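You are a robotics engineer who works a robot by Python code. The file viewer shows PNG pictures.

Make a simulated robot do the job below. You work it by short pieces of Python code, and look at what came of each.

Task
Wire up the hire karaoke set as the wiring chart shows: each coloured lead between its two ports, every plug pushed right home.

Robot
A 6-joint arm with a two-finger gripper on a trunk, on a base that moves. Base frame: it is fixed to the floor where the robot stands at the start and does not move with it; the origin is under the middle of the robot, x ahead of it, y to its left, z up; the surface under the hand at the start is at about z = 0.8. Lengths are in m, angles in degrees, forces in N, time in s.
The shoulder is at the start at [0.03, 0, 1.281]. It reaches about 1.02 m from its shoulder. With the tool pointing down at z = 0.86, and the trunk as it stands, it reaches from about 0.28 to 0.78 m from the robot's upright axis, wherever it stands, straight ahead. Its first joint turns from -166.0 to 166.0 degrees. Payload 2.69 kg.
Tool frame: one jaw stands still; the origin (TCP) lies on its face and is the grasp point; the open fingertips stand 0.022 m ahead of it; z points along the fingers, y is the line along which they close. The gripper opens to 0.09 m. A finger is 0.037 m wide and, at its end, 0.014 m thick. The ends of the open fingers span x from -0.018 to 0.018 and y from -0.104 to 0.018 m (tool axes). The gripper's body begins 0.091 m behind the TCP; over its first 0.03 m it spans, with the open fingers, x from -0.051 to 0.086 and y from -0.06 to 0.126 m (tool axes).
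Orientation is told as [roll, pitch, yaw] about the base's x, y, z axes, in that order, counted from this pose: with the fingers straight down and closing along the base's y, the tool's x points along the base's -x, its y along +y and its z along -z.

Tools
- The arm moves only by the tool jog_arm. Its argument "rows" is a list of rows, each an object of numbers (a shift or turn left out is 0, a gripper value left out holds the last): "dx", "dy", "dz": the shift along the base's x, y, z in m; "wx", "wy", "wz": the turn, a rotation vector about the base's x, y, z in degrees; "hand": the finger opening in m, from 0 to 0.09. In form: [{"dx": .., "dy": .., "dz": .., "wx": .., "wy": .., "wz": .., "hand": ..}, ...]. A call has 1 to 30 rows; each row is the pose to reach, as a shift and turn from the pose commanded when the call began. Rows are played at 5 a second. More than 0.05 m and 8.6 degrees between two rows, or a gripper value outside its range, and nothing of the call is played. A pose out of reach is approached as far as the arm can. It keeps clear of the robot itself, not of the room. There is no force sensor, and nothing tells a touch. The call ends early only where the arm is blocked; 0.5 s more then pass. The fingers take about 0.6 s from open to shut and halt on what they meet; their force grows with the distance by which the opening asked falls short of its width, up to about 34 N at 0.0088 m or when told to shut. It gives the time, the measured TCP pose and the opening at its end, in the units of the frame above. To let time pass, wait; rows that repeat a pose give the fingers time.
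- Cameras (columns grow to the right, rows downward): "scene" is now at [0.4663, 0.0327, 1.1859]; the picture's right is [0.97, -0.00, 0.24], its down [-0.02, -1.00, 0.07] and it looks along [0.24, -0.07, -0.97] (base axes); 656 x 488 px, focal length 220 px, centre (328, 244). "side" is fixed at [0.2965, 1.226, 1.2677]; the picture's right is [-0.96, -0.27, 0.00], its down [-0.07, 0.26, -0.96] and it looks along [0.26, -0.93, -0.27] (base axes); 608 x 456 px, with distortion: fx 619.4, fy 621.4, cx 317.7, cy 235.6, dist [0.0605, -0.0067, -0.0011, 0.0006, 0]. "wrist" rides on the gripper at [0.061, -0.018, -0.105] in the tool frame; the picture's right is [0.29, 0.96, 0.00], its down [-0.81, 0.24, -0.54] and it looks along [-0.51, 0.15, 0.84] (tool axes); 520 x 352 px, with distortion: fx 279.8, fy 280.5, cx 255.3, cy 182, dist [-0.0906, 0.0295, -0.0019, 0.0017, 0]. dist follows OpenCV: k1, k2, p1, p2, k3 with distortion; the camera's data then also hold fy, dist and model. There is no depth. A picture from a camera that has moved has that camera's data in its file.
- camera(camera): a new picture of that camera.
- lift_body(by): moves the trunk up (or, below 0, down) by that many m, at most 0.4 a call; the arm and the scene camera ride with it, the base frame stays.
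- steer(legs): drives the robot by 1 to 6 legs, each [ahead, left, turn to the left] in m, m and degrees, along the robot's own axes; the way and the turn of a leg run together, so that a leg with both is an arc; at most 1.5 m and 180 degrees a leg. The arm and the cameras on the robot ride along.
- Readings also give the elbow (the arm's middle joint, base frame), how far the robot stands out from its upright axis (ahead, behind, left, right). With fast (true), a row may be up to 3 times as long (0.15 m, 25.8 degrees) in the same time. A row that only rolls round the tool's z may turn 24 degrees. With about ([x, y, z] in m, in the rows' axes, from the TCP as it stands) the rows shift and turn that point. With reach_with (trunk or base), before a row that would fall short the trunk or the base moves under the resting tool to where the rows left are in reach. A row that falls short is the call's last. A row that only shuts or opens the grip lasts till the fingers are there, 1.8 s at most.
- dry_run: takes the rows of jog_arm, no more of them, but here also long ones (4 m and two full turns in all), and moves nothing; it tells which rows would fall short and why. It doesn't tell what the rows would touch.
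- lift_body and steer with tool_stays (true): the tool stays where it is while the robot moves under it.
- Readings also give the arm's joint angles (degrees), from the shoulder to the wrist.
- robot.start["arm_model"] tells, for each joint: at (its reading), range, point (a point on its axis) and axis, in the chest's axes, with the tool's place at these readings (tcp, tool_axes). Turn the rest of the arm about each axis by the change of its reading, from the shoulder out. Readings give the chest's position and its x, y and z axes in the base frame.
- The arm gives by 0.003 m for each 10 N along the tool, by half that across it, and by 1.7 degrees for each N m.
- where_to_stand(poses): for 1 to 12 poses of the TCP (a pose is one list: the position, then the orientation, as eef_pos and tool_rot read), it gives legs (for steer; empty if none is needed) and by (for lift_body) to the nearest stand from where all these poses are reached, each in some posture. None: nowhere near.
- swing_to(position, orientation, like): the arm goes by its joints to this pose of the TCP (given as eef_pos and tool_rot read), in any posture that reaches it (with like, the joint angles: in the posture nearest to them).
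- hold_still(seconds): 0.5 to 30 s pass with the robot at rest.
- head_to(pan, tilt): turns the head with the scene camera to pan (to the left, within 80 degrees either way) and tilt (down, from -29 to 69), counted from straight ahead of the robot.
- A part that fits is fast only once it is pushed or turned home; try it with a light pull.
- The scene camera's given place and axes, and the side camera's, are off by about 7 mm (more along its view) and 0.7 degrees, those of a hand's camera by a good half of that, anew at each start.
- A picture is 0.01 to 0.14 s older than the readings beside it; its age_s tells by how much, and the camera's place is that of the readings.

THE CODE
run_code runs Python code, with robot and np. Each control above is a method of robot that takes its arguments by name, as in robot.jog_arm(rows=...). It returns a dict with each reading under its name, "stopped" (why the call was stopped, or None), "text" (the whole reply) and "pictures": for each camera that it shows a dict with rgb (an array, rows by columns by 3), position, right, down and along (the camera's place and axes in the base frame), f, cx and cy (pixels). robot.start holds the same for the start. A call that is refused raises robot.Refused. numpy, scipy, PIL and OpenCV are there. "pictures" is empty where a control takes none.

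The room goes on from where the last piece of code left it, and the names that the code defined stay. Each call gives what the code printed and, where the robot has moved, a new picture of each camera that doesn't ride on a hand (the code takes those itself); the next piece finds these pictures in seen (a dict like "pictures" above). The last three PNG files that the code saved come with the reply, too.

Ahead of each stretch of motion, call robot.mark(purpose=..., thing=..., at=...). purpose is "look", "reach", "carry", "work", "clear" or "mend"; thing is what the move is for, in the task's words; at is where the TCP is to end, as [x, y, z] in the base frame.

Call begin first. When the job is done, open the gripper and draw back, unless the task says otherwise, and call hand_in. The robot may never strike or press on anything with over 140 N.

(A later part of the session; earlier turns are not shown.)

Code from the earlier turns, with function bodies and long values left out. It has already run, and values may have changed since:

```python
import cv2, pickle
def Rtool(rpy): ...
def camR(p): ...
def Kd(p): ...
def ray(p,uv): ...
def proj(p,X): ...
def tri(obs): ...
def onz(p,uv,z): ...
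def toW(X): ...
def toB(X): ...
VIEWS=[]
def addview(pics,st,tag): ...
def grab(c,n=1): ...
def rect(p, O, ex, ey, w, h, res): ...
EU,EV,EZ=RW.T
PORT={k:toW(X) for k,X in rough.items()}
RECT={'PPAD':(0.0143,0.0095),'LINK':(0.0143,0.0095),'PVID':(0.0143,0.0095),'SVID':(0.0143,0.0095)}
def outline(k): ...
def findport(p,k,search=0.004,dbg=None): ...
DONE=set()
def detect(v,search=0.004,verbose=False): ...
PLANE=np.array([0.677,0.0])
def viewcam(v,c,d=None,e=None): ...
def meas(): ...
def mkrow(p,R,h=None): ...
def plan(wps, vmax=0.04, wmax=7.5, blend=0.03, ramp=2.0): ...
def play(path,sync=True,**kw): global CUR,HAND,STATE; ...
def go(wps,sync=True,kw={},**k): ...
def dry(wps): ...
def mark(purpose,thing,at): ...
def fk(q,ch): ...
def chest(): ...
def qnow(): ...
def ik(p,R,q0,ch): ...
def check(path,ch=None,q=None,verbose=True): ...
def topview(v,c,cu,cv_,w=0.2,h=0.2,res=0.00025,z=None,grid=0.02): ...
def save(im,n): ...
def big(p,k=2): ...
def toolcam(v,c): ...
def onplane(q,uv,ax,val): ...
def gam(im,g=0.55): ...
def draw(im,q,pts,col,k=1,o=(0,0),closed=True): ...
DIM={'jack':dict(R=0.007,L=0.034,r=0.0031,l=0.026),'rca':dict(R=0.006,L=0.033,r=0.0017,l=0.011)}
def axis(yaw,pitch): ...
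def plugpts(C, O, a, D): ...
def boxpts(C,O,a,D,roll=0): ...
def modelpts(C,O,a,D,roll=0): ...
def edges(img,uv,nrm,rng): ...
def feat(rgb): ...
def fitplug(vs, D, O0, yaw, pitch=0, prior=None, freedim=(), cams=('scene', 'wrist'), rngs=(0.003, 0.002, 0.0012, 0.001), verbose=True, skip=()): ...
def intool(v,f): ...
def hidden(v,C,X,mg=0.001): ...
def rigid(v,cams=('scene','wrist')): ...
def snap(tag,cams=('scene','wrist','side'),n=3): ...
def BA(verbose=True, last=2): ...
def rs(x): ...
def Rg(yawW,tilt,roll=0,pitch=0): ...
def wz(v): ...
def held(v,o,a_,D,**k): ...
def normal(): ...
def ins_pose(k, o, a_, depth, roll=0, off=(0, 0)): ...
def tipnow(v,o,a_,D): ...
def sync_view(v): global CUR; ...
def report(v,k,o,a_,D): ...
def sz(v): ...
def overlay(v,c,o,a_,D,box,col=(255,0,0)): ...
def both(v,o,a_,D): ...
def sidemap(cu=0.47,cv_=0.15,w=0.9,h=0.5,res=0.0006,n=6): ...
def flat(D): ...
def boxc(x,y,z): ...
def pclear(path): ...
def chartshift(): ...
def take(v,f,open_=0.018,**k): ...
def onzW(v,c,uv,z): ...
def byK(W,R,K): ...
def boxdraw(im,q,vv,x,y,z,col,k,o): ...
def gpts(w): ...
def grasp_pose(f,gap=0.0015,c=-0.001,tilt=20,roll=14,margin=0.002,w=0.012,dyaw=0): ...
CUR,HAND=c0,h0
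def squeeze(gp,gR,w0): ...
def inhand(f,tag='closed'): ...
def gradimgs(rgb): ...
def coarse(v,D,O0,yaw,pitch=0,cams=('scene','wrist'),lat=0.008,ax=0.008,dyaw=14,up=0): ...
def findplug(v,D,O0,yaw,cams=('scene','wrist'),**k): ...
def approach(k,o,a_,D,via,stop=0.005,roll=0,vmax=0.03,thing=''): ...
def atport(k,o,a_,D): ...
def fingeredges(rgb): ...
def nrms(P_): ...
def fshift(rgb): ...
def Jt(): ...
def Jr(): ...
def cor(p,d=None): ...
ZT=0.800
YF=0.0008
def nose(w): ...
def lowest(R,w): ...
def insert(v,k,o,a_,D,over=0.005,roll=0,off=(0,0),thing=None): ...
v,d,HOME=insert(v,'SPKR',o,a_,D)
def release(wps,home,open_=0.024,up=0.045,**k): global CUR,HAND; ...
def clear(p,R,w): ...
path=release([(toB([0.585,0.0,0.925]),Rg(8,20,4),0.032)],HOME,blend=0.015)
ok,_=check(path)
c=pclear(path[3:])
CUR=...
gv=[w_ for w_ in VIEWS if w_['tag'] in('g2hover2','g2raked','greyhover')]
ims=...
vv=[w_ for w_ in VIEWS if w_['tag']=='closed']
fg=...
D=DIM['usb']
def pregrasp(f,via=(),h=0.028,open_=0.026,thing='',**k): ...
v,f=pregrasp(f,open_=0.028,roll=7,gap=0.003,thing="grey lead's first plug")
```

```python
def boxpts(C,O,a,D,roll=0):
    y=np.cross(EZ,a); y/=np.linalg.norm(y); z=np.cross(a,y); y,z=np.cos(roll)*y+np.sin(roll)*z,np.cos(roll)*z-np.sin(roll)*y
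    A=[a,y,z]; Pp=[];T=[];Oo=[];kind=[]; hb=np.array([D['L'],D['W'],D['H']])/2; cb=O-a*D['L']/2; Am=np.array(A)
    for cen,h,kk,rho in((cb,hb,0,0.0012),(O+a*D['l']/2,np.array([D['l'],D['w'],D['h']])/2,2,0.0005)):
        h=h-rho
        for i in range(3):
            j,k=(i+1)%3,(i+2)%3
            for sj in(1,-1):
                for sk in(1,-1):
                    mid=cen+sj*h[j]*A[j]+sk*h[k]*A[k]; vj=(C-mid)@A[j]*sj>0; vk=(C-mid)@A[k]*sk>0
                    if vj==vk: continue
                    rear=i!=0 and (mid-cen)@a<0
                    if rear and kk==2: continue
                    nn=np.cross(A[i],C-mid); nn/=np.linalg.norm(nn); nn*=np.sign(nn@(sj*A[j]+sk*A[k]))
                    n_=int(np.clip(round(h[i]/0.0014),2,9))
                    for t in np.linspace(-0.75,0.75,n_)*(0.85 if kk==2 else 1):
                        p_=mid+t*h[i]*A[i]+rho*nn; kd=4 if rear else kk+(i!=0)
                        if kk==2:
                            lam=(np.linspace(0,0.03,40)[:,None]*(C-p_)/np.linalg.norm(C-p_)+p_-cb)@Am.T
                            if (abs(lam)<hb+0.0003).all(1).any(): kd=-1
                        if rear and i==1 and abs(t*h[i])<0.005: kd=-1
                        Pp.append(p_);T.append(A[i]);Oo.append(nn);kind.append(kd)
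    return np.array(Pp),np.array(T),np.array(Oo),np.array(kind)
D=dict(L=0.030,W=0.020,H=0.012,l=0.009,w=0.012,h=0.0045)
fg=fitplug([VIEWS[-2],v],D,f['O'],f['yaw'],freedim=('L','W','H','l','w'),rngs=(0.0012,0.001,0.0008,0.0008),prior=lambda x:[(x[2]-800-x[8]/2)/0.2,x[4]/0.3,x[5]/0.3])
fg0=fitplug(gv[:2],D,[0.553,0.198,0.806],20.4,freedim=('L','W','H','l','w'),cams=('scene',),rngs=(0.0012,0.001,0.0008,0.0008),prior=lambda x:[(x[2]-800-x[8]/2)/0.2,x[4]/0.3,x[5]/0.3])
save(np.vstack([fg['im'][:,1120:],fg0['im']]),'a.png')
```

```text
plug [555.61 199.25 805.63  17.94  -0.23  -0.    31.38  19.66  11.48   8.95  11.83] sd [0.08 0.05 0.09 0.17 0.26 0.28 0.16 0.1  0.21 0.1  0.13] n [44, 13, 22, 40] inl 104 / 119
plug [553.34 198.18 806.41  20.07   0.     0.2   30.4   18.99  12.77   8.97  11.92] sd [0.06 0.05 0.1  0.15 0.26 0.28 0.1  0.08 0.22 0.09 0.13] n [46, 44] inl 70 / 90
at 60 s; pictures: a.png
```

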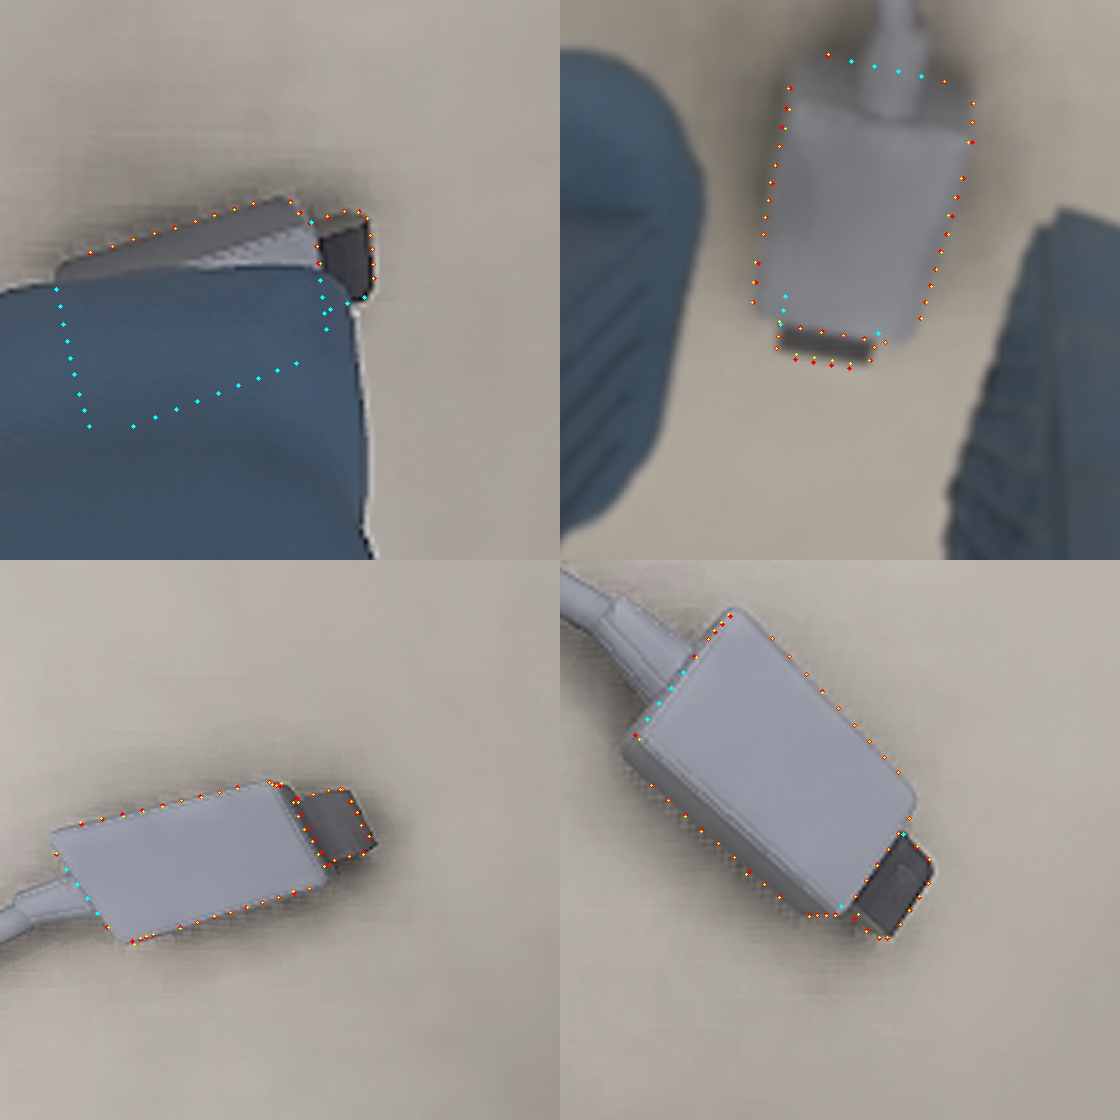

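```python
DIM['usb']=D=dict(L=0.031,W=0.0195,H=0.012,l=0.009,w=0.012,h=0.0045); fg['D']=D
def take(v,f,roll,tilt=20,margin=0.002,dyaw=0,gap=0.0018):
    global CUR,HAND
    D=f['D']; wd=D['W'] if 'W' in D else 2*D['R']; wf=wd-(0.0015 if 'W' in D else 0.004); w1=wd+0.005; w0=wd+0.001
    sync_view(v)
    p1,R=grasp_pose(f,gap=gap,c=0.001,roll=roll,tilt=tilt,w=w1,margin=margin,dyaw=dyaw); p2,_=grasp_pose(f,gap=0.0003,c=-0.0014,roll=roll,tilt=tilt,w=wf,margin=margin,dyaw=dyaw)
    if HAND-w1<0.004: w1=HAND
    path=plan([(p1,R,w1)],vmax=0.013,ramp=1.5)+[((p1+p2)/2,R,w0),(p2,R,w0)]+squeeze(p2,R,w0)
    play(path,sync=False); return inhand(f)
def inhand(f,tag='closed'):
    v=snap(tag); D=f['D']; hw=D['W']/2 if 'W' in D else D['R']
    o,a_=intool(v,f); o[1]=YF-hw-(0.0005 if 'W' in D else 0.001); a_[1]=-0.04 if 'W' not in D else 0; a_/=np.linalg.norm(a_)
    A=toW(v['R']@a_); O,y=coarse(v,D,toW(v['pos']+v['R']@o),np.degrees(np.arctan2(A[1],A[0])),np.degrees(np.arcsin(A[2])),lat=0.0024,ax=0.003,dyaw=4,up=0.001)
    o=(toB(O)-v['pos'])@v['R']; a_=axis(y,np.degrees(np.arcsin(A[2])))@v['R']
    f2,o,a_=held(v,o,a_,D,rngs=(0.0015,0.001,0.001)); save(np.hstack([f2['im'],wz(v)]),'a.png'); return v,f2,o,a_
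v,f2,o,a_=take(v,fg,roll=7)
```

```text
t 62.8 W [0.5302 0.199  0.8254] err mm [1.4 0.4 0.7] deg [0.2 0.1 0.4] width 0.018 j [30.3, 23.2, 0.0, 123.3, 40.9, 23.5, -62.0]
plug [555.9  199.12 806.02  17.31  -1.75  -1.92] sd [0.15 0.1  0.16 0.35 0.84 1.09] n [9, 24] inl 19 / 33
 in tool [-17.4 -10.1  26. ] tilt 21.6 yaw -1.1 tip [-25.7 -10.3  29.4] rear [11.5 -9.5 14.6]
at 63 s; pictures: scene, side, a.png
```

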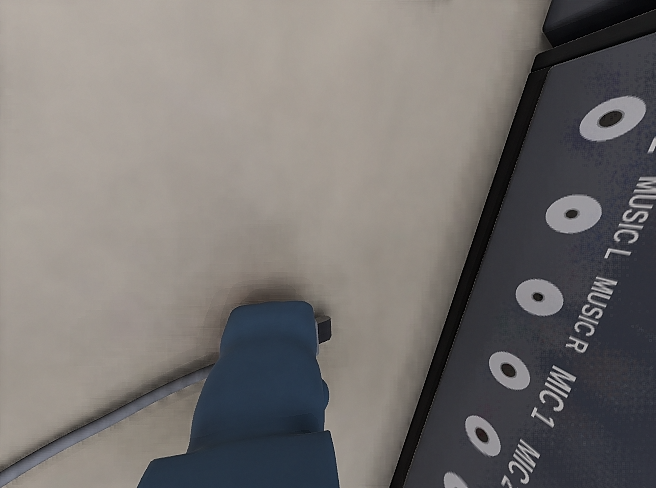

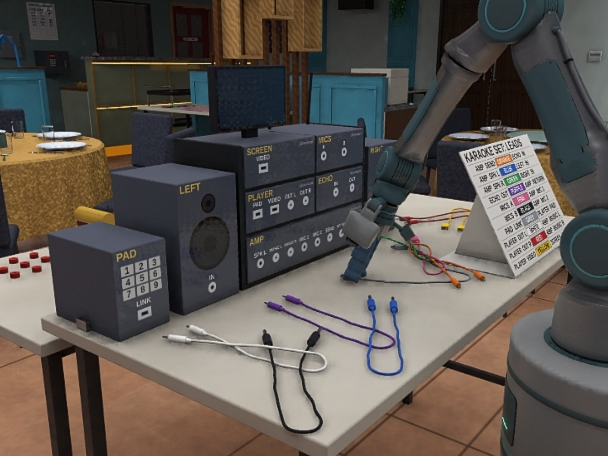

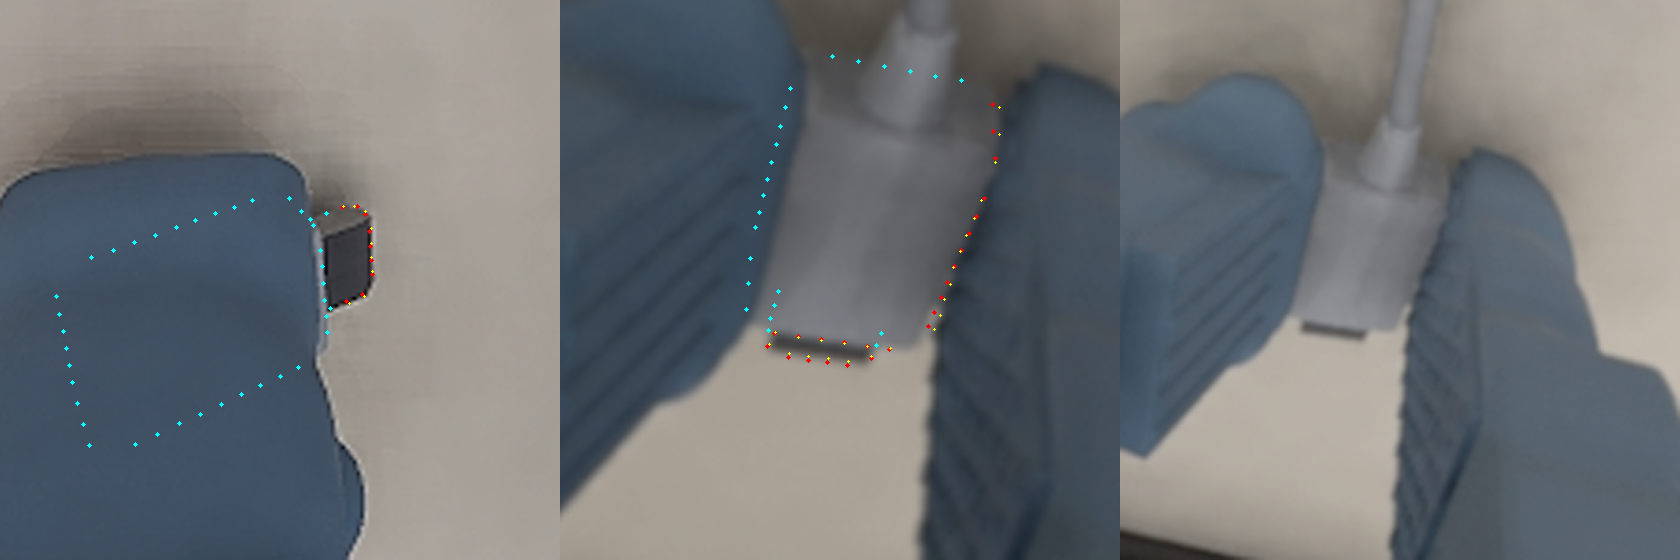

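```python
GO,GA=o.copy(),a_.copy(); GYT=np.cross(EZ,axis(f2['yaw'],0))@v['R']
mark("carry","grey lead's first plug to PAD LINK, drawing the lead out of the bundle",toB([0.648,0.648,0.857]))
path=plan([(CUR[0]+EZ*0.04,Rg(22,20,7)),(toB([0.51,0.32,0.885]),Rg(50,20,7)),(toB([0.50,0.47,0.885]),Rg(68,20,7))],vmax=0.024,blend=0.03); ok,_=check(path); pclear(path)
def sidezoom(x0=280,y0=200,w=240,h=130,k=6.5,n=6): return cv2.resize(grab('side',n)['rgb'][y0:y0+h,x0:x0+w],None,fx=k,fy=k,interpolation=cv2.INTER_CUBIC)
if ok: play(path); v=snap('pull1'); save(sidezoom(),'b.png'); save(wz(v),'a.png')
```

```text
OK rows 15 err 0.0000 min [  1.  19. 110.  30.  24. -69.] max [ 30.  24. 123.  41.  41. -59.] step [3. 2. 2. 3. 3. 2.]
  clear of panel, chart (mm) [114 120] at rows [12  1] of 15
t 66.1 W [0.4997 0.4689 0.8849] err mm [-0.3 -1.1 -0.1] deg [-0.1  0.4 -0. ] width 0.018 j [1.6, 23.5, 0.0, 110.1, 30.0, 41.8, -68.5]
at 67 s; pictures: scene, side, b.png, a.png
```

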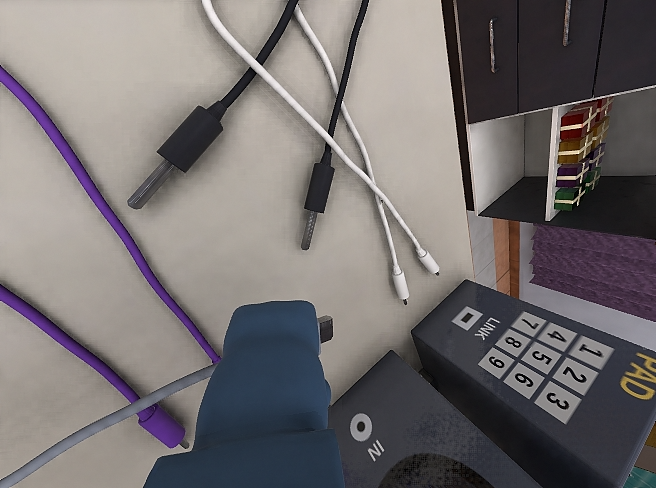

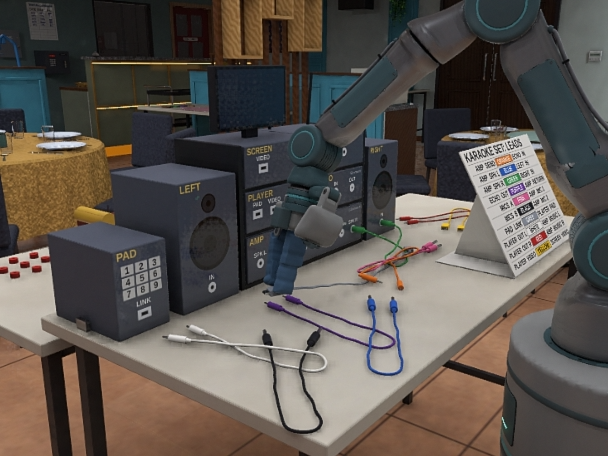

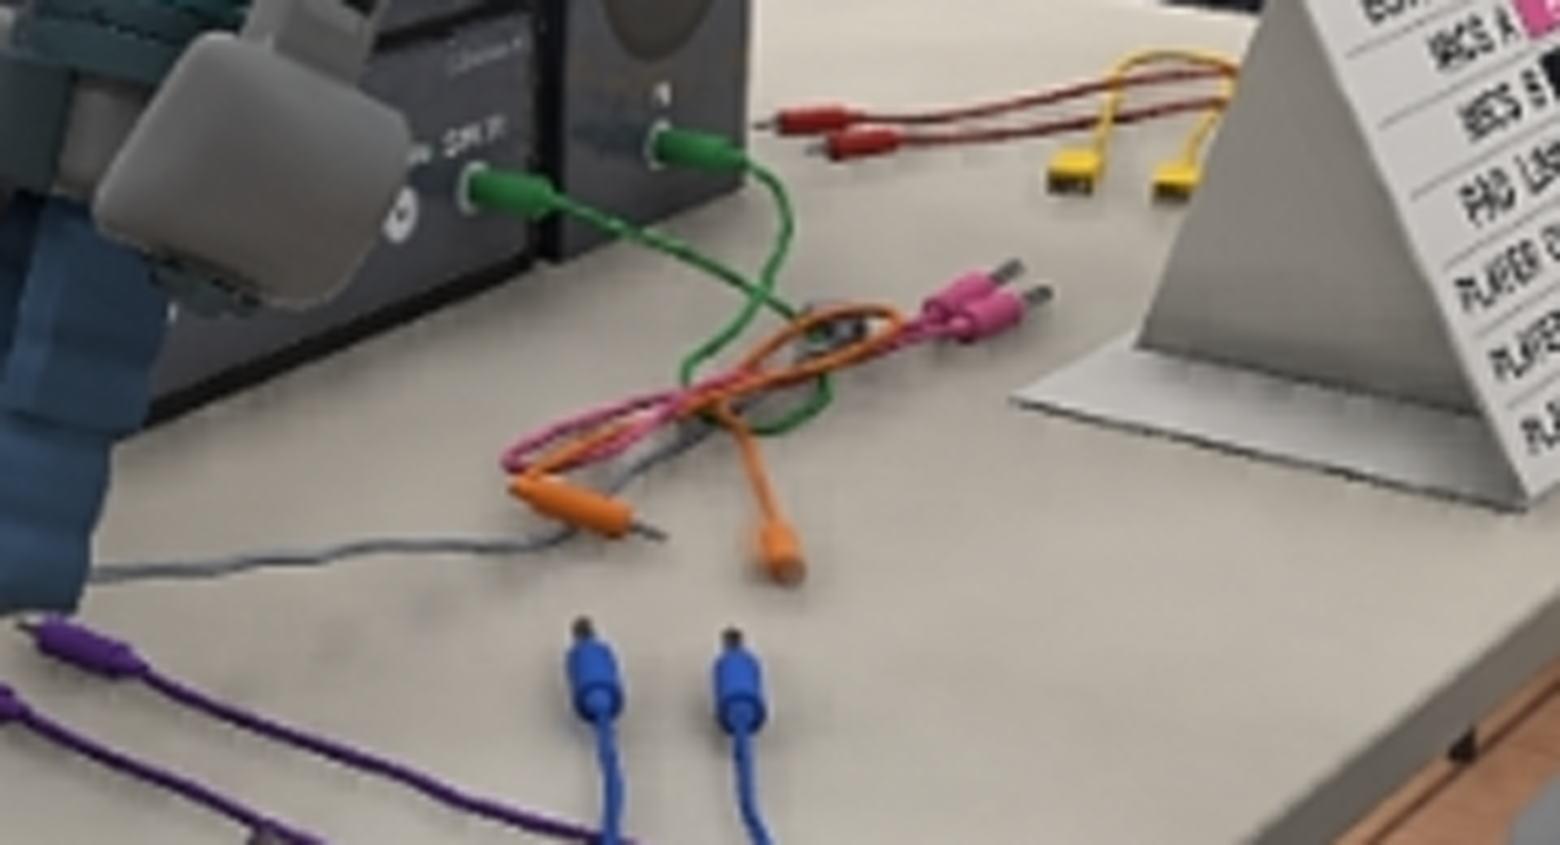

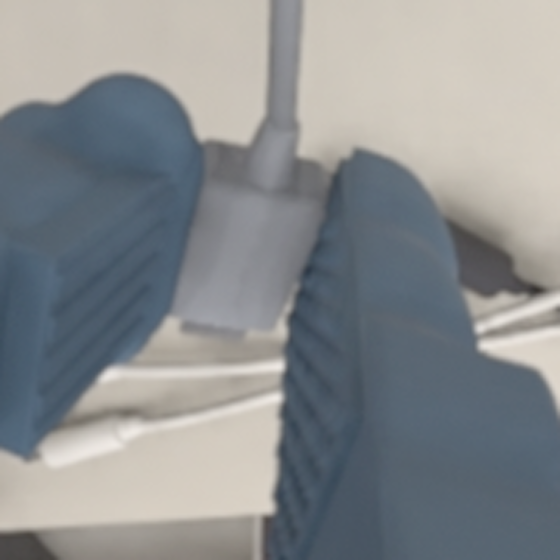

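```python
path=plan([(toB([0.505,0.57,0.885]),Rg(70,20,7))],vmax=0.014); ok,_=check(path)
if ok: play(path); v=snap('pull2'); save(sidezoom(260,200,240,130),'b.png'); save(wz(v),'a.png')
```

```text
OK rows 10 err 0.0000 min [ -8.  24. 100.  27.  42. -68.] max [  2.  30. 110.  30.  42. -58.] step [1. 1. 1. 0. 0. 1.]
t 69.6 W [0.5039 0.5734 0.8854] err mm [-1.1  3.4  0.4] deg [ 0.3 -0.3 -0. ] width 0.018 j [-8.4, 28.8, 0.0, 101.0, 27.6, 41.6, -58.2]
at 70 s; pictures: scene, side, b.png, a.png
```

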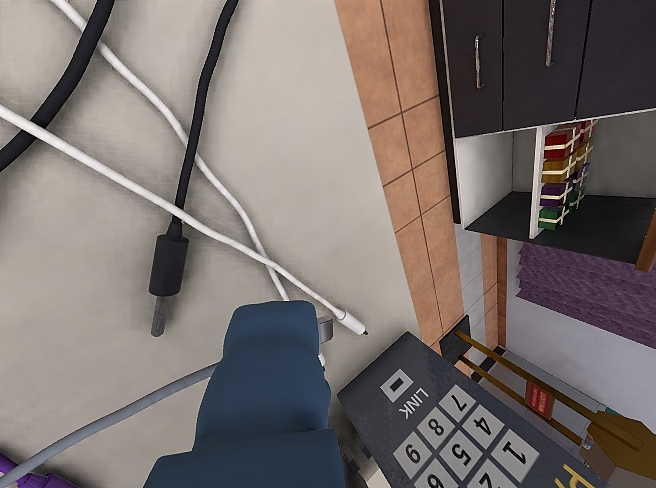

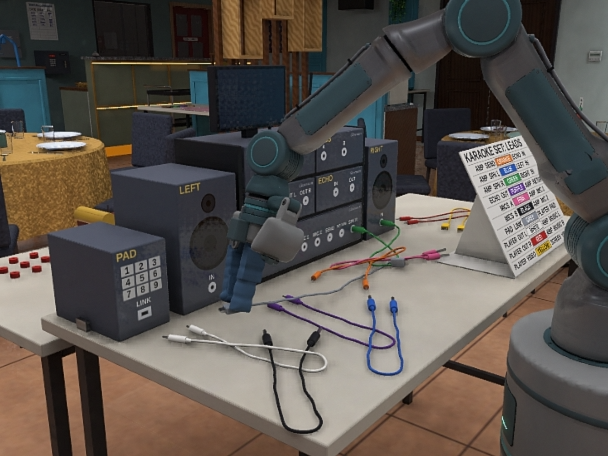

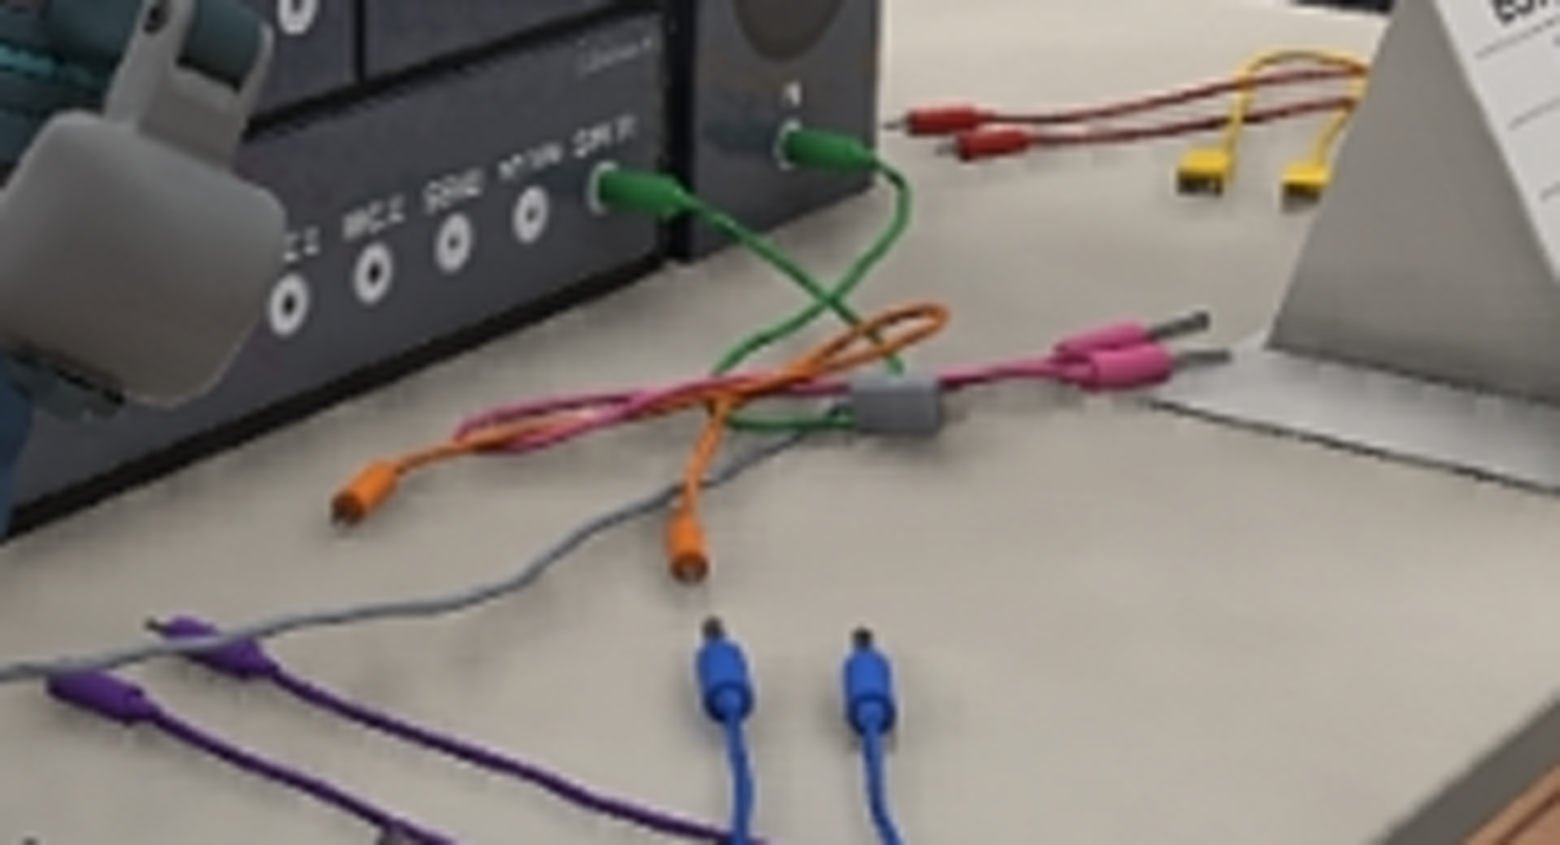

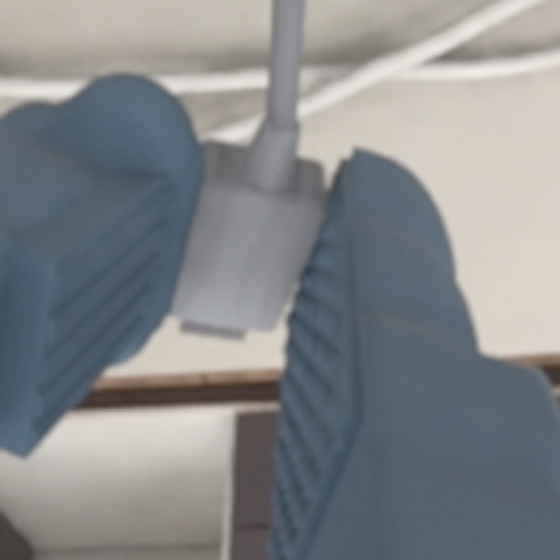

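```python
path=plan([(toB([0.51,0.67,0.885]),Rg(70,20,7))],vmax=0.014); ok,_=check(path)
if ok: play(path); v=snap('pull3'); save(sidezoom(250,200,240,130),'b.png'); save(wz(v),'a.png')
```

```text
OK rows 9 err 0.0000 min [-16.  29.  87.  23.  42. -58.] max [ -8.  37. 101.  28.  45. -46.] step [1. 1. 2. 1. 1. 2.]
t 74.3 W [0.5109 0.6676 0.8829] err mm [ 0.9 -2.4 -2.1] deg [-0.1 -0.2 -0. ] width 0.018 j [-15.9, 36.2, 0.0, 88.1, 23.5, 44.1, -46.5]
at 74 s; pictures: scene, side, b.png, a.png
```

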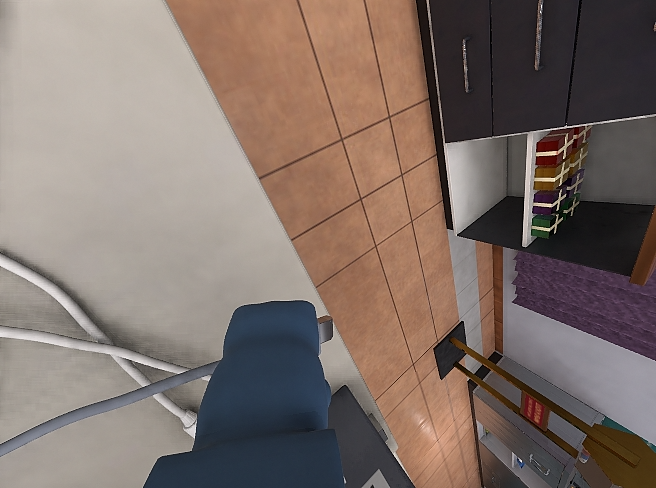

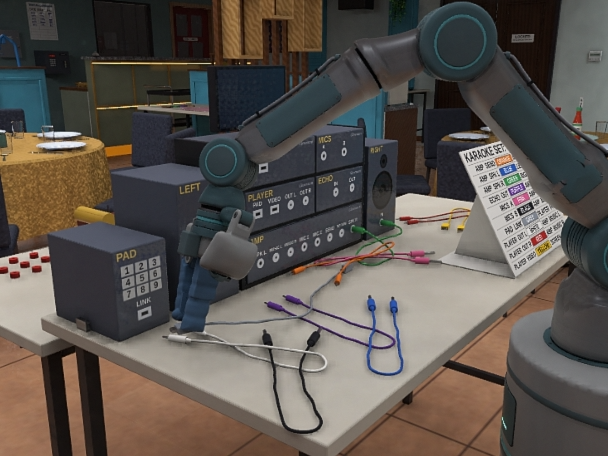

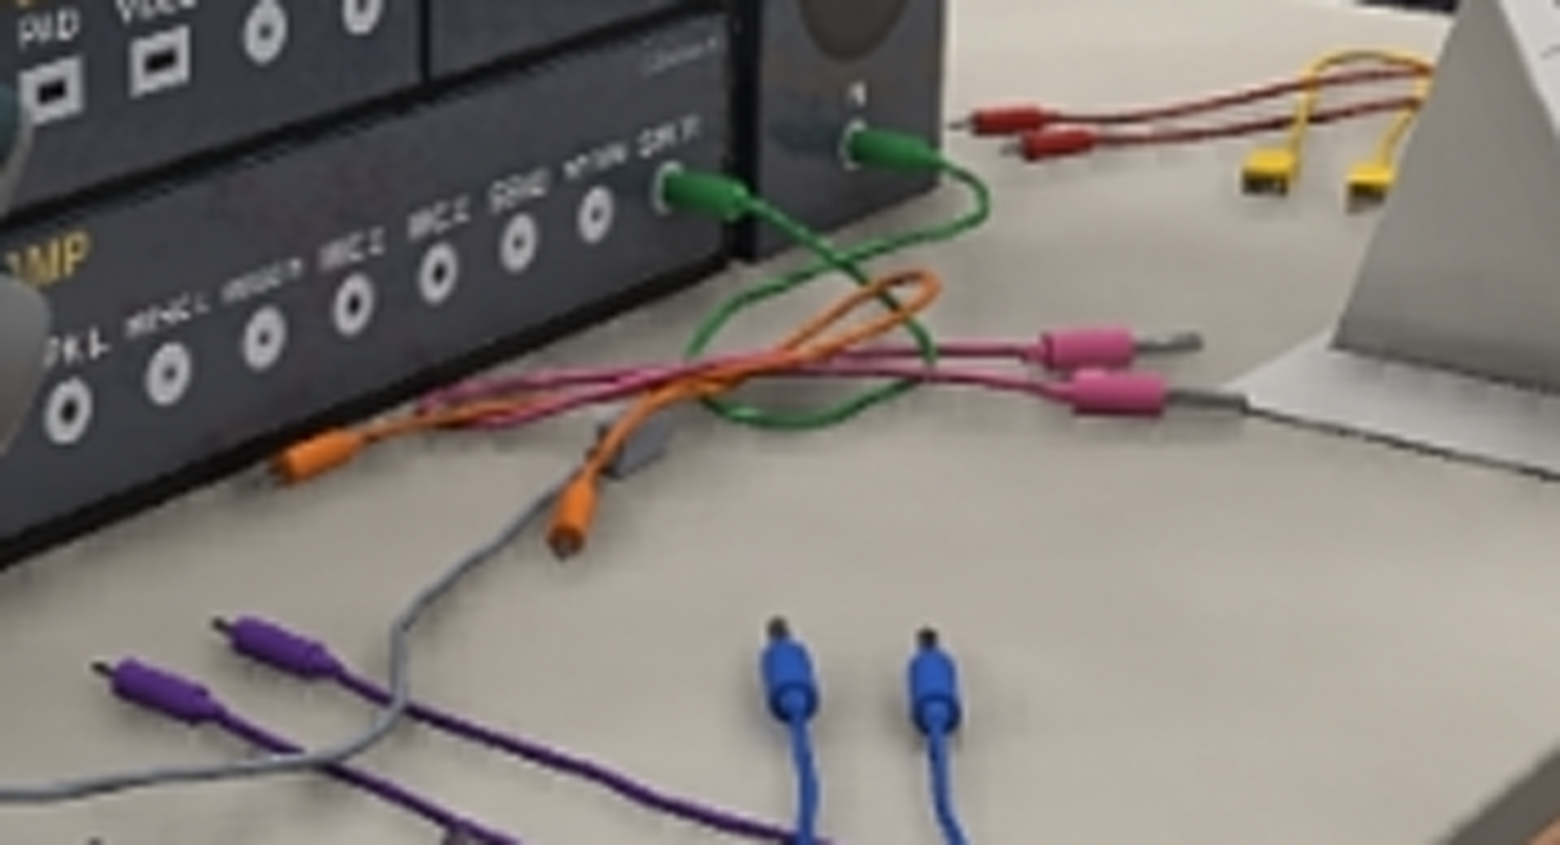

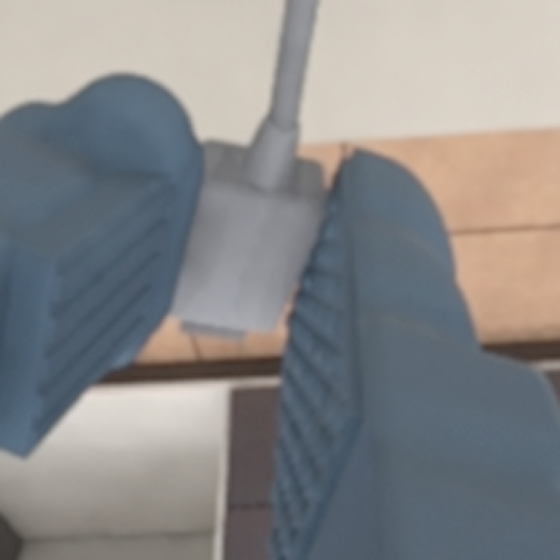

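```python
D=DIM['usb']; vc=[w_ for w_ in VIEWS if w_['tag']=='closed'][-1]
def flatbox(D): return lambda x:[(x[2]-(ZT+D['H']/2)*1e3)/0.3,x[4]/0.4,x[5]/0.7]
f2,o,a_=held(vc,GO,GA,D,rngs=(0.001,0.001),prior=flatbox(D))
def toolroll(v,f):
    a=axis(f['yaw'],f['pitch']); y=v['R'][:,1]; l=np.cross(EZ,a); l/=np.linalg.norm(l); return np.degrees(np.arctan2(y@np.cross(a,l),y@l))-f['roll']
GROLL=toolroll(vc,f2); print('roll',GROLL,PORT['LINK'])
path,ok=approach('LINK',o,a_,D,[(toB([0.55,0.675,0.885]),Rg(35,20,7))],stop=0.006,roll=GROLL)
if ok:
    play(path); v=atport('LINK',o,a_,D); print(PORT['LINK']); f3,o3,a3=held(v,o,a_,D,rngs=(0.001,0.001)); report(v,'LINK',o3,a3,D)
    save(np.vstack([both(v,o,a_,D),f3['im']]),'a.png')
```

```text
plug [555.8  199.3  806.14  17.32  -0.15  -0.45] sd [0.13 0.09 0.13 0.34 0.37 0.6 ] n [10, 24] inl 20 / 34
 in tool [-17.3  -9.9  25.9] tilt 20.0 yaw -0.9 tip [-25.8 -10.   29. ] rear [11.8 -9.4 15.3]
roll 7.702137697924115 [0.6744 0.638  0.8356]
OK rows 16 err 0.0000 min [-18.  36.  75. -10.  35. -46.] max [-16.  46.  88.  24.  44.  45.] step [ 1.  2.  3.  4.  2. 10.]
  clear of panel, chart (mm) [ 17 552] at rows [14  0] of 16
t 77.6 W [0.6337 0.644  0.8568] err mm [-0.3 -0.6  1.7] deg [-0.2 -0.   0. ] width 0.018 j [-15.6, 45.2, 0.0, 75.7, -9.5, 38.6, 43.7]
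  rings []
  tip-port mm u -5.7 v -1.0 z 2.3 | shoulder gap 14.7 | yaw 0.0 pitch 0.0
[0.6744 0.638  0.8356]
plug [659.84 636.51 837.61   0.12  -1.69  -2.22] sd [0.14 0.13 0.14 0.45 0.55 1.09] n [9, 26] inl 30 / 35
 in tool [-17.4 -10.3  26.2] tilt 21.7 yaw -1.4 tip [-25.8 -10.6  29.5] rear [11.4 -9.6 14.7]
  tip-port mm u -5.6 v -1.4 z 1.8 | shoulder gap 14.6 | yaw -0.3 pitch -1.7
at 78 s; pictures: scene, side, a.png
```

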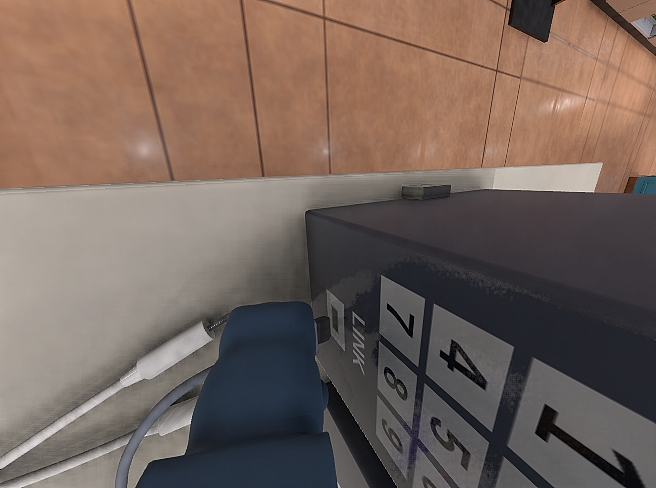

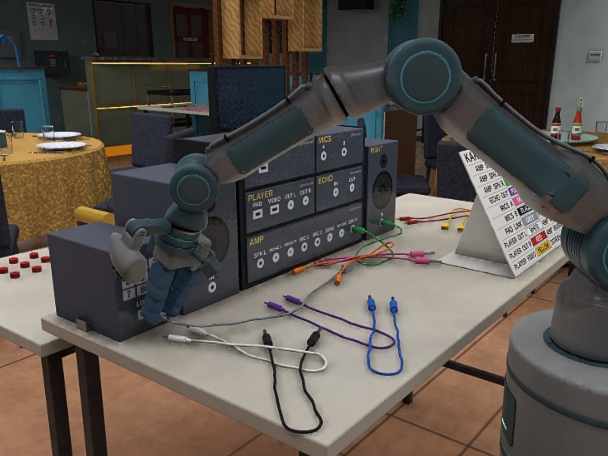

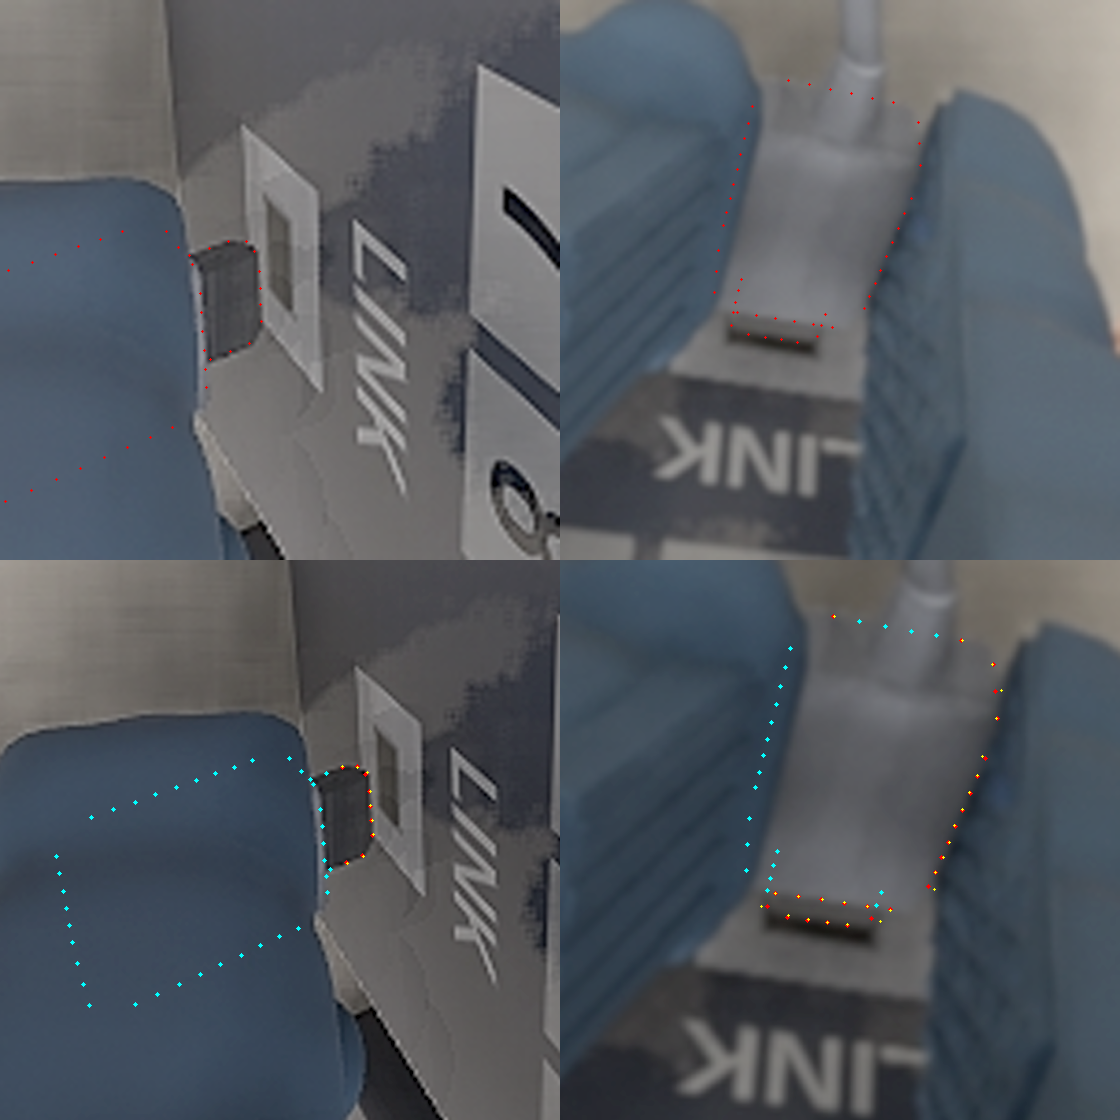

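```python
for vv in VIEWS:
    if vv['tag'] in('pull1','pull2'): detect(vv,0.003); print([k for k in vv['obs'] if k[0]!='side'])
BA(); print(PORT['LINK'])
def portview(v,k,o,a_,D):
    ims=[]
    for c in('scene','wrist'):
        q=viewcam(v,c); im=np.ascontiguousarray(gam(rect(q,toB(PORT[k]),-EV,-EZ,0.056,0.04,0.0001),0.6)); H,W=im.shape[:2]; cx,cy=W//2,H//2
        if k in RECT:
            cv2.rectangle(im,(cx-143,cy-92),(cx+143,cy+92),(255,0,0),1); cv2.rectangle(im,(cx-65,cy-28),(cx+65,cy+28),(255,0,0),1)
        else: cv2.circle(im,(cx,cy),107,(255,0,0),1); cv2.drawMarker(im,(cx,cy),(255,0,0),0,12,1)
        ims.append(im)
    return np.hstack(ims)
save(portview(v,'LINK',o,a_,D),'a.png'); report(v,'LINK',o3,a3,D)
```

```text
[('scene', 'LIN'), ('scene', 'LINK')]
[('scene', 'LINK')]
scene mm [-3.4 -7.4  7.3] +- [0.3 0.2 0.3] deg [-0.63  0.22 -0.18] intr [ 0.01 -0.17 -0.37  0.02  0.02]
wrist mm [2.8 4.3 1. ] +- [0.3 0.2 0.3] deg [ 0.16  0.24 -0.25] intr [ 0.07 -0.62 -0.42 -0.01 -0.03]
plane [ 0.6774 -0.0067] MIC1 [0.6772 0.1875 0.8476] +- [0.29 0.18 0.23]
  pull1 scene 2 rms 0.75 e [0.51 0.22 0.4 ] [-0.02 -0.02  0.02]
  pull2 scene 1 rms 0.23 e [ 0.01 -0.38  0.16] [-0.01 -0.01 -0.02]
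[0.6744 0.638  0.8353]
  tip-port mm u -5.6 v -1.5 z 2.0 | shoulder gap 14.6 | yaw -0.3 pitch -1.7
at 78 s; pictures: a.png
```

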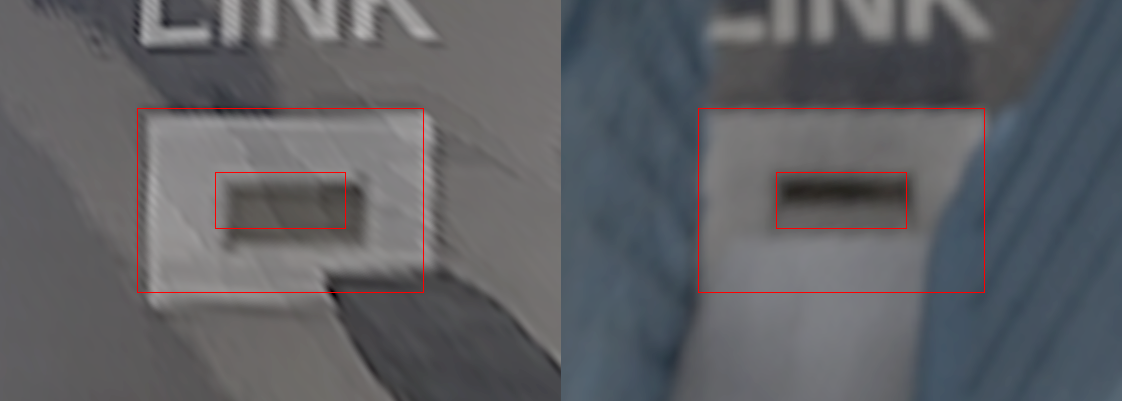

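```python
def manual(v,k,c,right,down):
    q=viewcam(v,c); O=toB(PORT[k]); uv=proj(q,O)[0]; J=np.c_[proj(q,O-EV*0.001)[0]-uv,proj(q,O-EZ*0.001)[0]-uv]
    v['obs'][(c,k)]=dict(uv=proj(q,O-EV*right*1e-3-EZ*down*1e-3)[0],fr=0.9,sv=np.linalg.svd(J)[1])
manual(v,'LINK','scene',1.2,1.1); manual(v,'LINK','wrist',0.2,0.5); BA(); 
o=(o+2*o3)/3; a_=a_+a3; a_/=np.linalg.norm(a_); report(v,'LINK',o,a_,D)
mark("work","grey lead's first plug into PAD LINK",ins_pose('LINK',o,a_,0,GROLL)[0])
v,d,HOME=insert(v,'LINK',o,a_,D,roll=GROLL+0.5,over=0.0045); save(both(v,o,a_,D),'a.png')
```

```text
scene mm [-3.4 -7.5  7.3] +- [0.2 0.2 0.2] deg [-0.62  0.22 -0.19] intr [ 0.02 -0.16 -0.39  0.02  0.02]
wrist mm [2.9 4.3 1.1] +- [0.2 0.2 0.2] deg [ 0.17  0.25 -0.26] intr [ 0.06 -0.57 -0.43 -0.01 -0.03]
plane [ 0.6773 -0.0069] MIC1 [0.6771 0.1875 0.8476] +- [0.23 0.17 0.22]
  atLINK scene 1 rms 0.17 e [ 0.35 -0.04  0.1 ] [-0. -0.  0.]
  atLINK wrist 1 rms 0.19 e [ 0.35 -0.04  0.1 ] [-0. -0.  0.]
  tip-port mm u -5.0 v -1.1 z 2.3 | shoulder gap 14.0 | yaw -0.1 pitch -0.8
t 79.0 W [0.6466 0.6452 0.8541] err mm [-6.2  0.5 -0.6] deg [-0.1  0.4 -0.3] width 0.018 j [-14.9, 47.0, 0.0, 73.0, -8.8, 38.8, 42.6]
  tip-port mm u 8.2 v 0.3 z -0.0 | shoulder gap 0.8 | yaw -0.2 pitch -0.4
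at 79 s; pictures: scene, side, a.png
```

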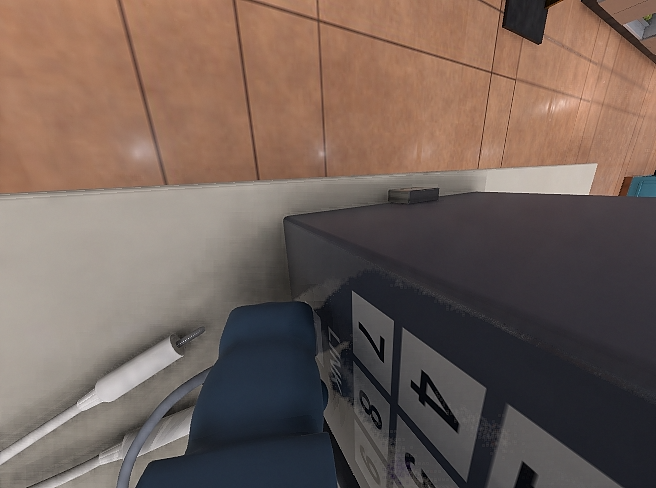

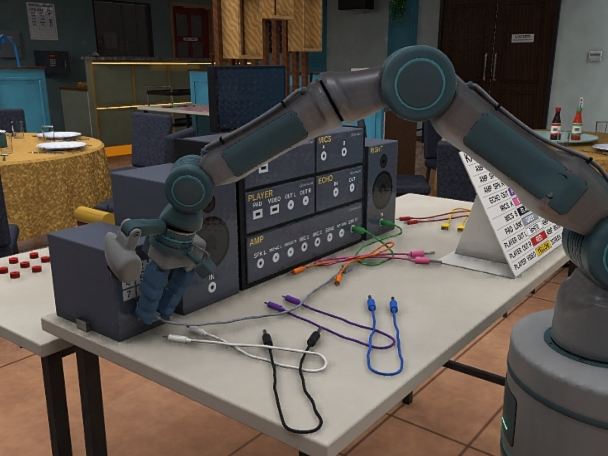

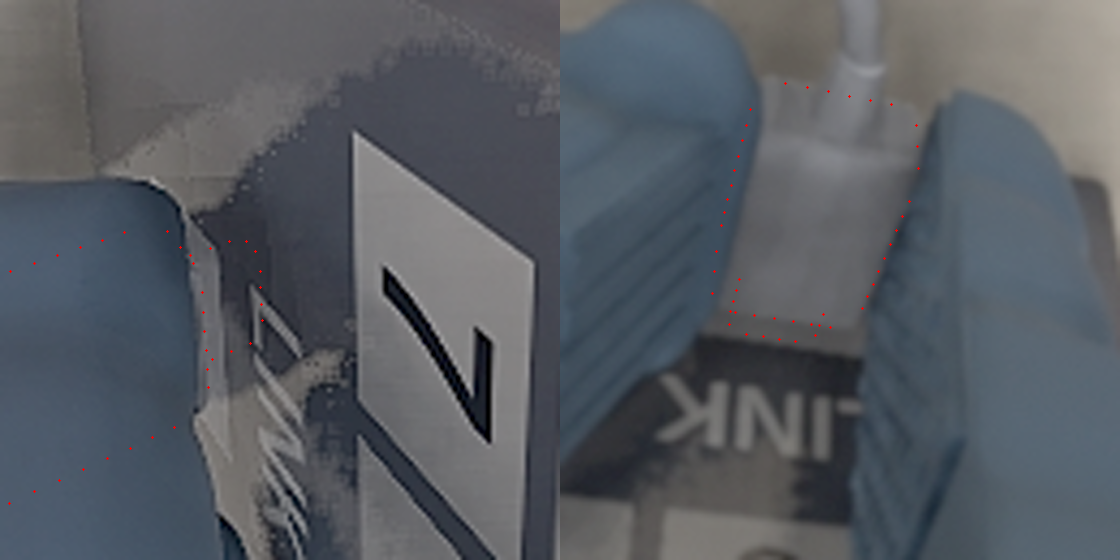

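```python
def seatview(v,k,o,a_,D):
    ims=[]
    for c,box in(('scene',(300,295,60)),('wrist',(190,145,70))):
        q=viewcam(v,c); x0,y0,n=box; kk=720/n; im=gam(cv2.resize(grab(c,8)['rgb'][y0:y0+n,x0:x0+n],(720,720),interpolation=cv2.INTER_CUBIC),0.5); im=np.ascontiguousarray(im); O=toB(PORT[k])
        if k in RECT:
            draw(im,q,[O+EV*i*0.0143+EZ*j*0.0092 for i,j in((1,1),(1,-1),(-1,-1),(-1,1))],(255,255,0),kk,(x0,y0))
            draw(im,q,[O+EV*i*D['W']/2+EZ*j*D['H']/2 for i,j in((1,1),(1,-1),(-1,-1),(-1,1))],(255,0,0),kk,(x0,y0))
        else:
            t=np.linspace(0,2*np.pi,60); C=np.outer(np.cos(t),EV)+np.outer(np.sin(t),EZ); draw(im,q,O+C*0.0107,(255,255,0),kk,(x0,y0)); draw(im,q,O+C*D['R'],(255,0,0),kk,(x0,y0))
        ims.append(im)
    return np.hstack(ims)
save(seatview(v,'LINK',o,a_,D),'a.png')
```

```text
at 79 s; pictures: a.png
```

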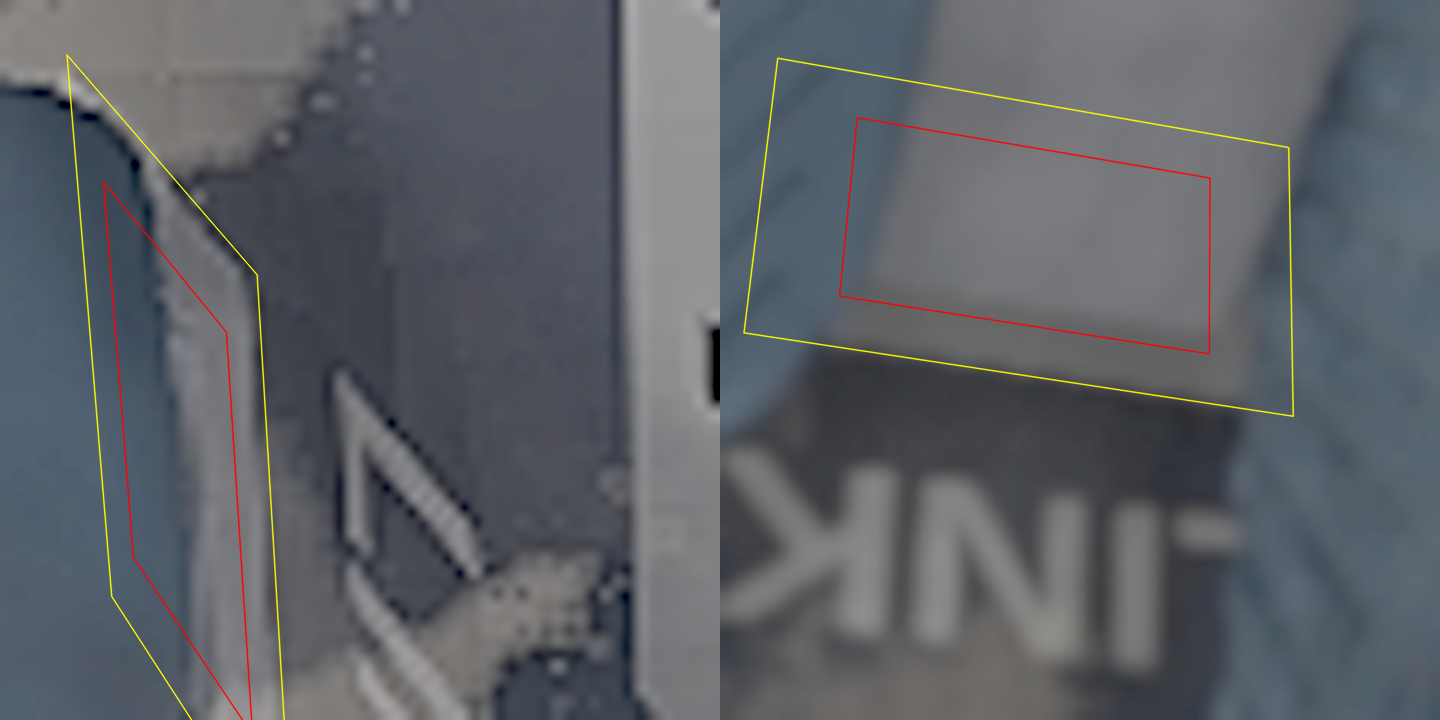

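```python
n=normal(); p0,Rr=HOME; p0=p0-n*0.001; y=Rr[:,1]; pb=p0-n*0.004-EZ*0.002
mark("work","grey lead's first plug right home in PAD LINK",pb)
play([(p0,Rr,0.0),(p0,Rr,0.023),(p0+y*0.001,Rr,0.023),(pb+y*0.001,Rr,0.023),(pb,Rr,0.023),(pb,Rr,0.016),(pb,Rr,0.0),(pb,Rr,0.0)],sync=False)
v1_=snap('regrip'); f4,o4,a4=held(v1_,o+Rr.T@(n*0.004+EZ*0.002),a_,D,rngs=(0.0015,0.001,0.001),skip=(2,3)); im1=seatview(v1_,'LINK',o,a_,D)
play([(pb+n*d,Rr,0.0) for d in(0.002,0.0045,0.006,0.006)],sync=False)
v=snap('repush'); f5,o5,a5=held(v,o4,a4,D,rngs=(0.0015,0.001,0.001),skip=(2,3)); save(np.vstack([im1,seatview(v,'LINK',o,a_,D)]),'a.png')
print(toW(v1_['pos']),toW(v['pos']))
```

```text
t 81.6 W [0.6426 0.6436 0.8533] err mm [-0.7 -1.1  0.6] deg [0.1 0.2 0.3] width 0.0186 j [-15.1, 46.0, 0.0, 75.2, -8.9, 37.1, 42.6]
plug [673.55 637.54 836.09   2.41  -1.25  -0.26] sd [0.1  0.19 0.17 0.61 1.03 1.24] n [9, 22] inl 28 / 31
 in tool [-22.8  -9.7  25.5] tilt 22.2 yaw 0.4 tip [-31.1  -9.7  28.9] rear [ 5.9 -9.9 13.8]
t 82.5 W [0.644  0.6455 0.8537] err mm [-5.3  0.8  1. ] deg [-0.1  0.6  0. ] width 0.0186 j [-15.0, 46.7, 0.0, 74.0, -8.5, 38.2, 42.4]
plug [674.14 638.05 836.07   1.4   -1.78  -0.88] sd [0.1  0.17 0.19 0.58 1.08 1.33] n [9, 22] inl 28 / 31
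 in tool [-22.7 -10.   25.5] tilt 22.2 yaw -0.3 tip [-31.  -10.1  28.9] rear [ 6.  -9.8 13.8]
[0.643  0.6439 0.853 ] [0.6438 0.6449 0.8533]
at 83 s; pictures: scene, side, a.png
```

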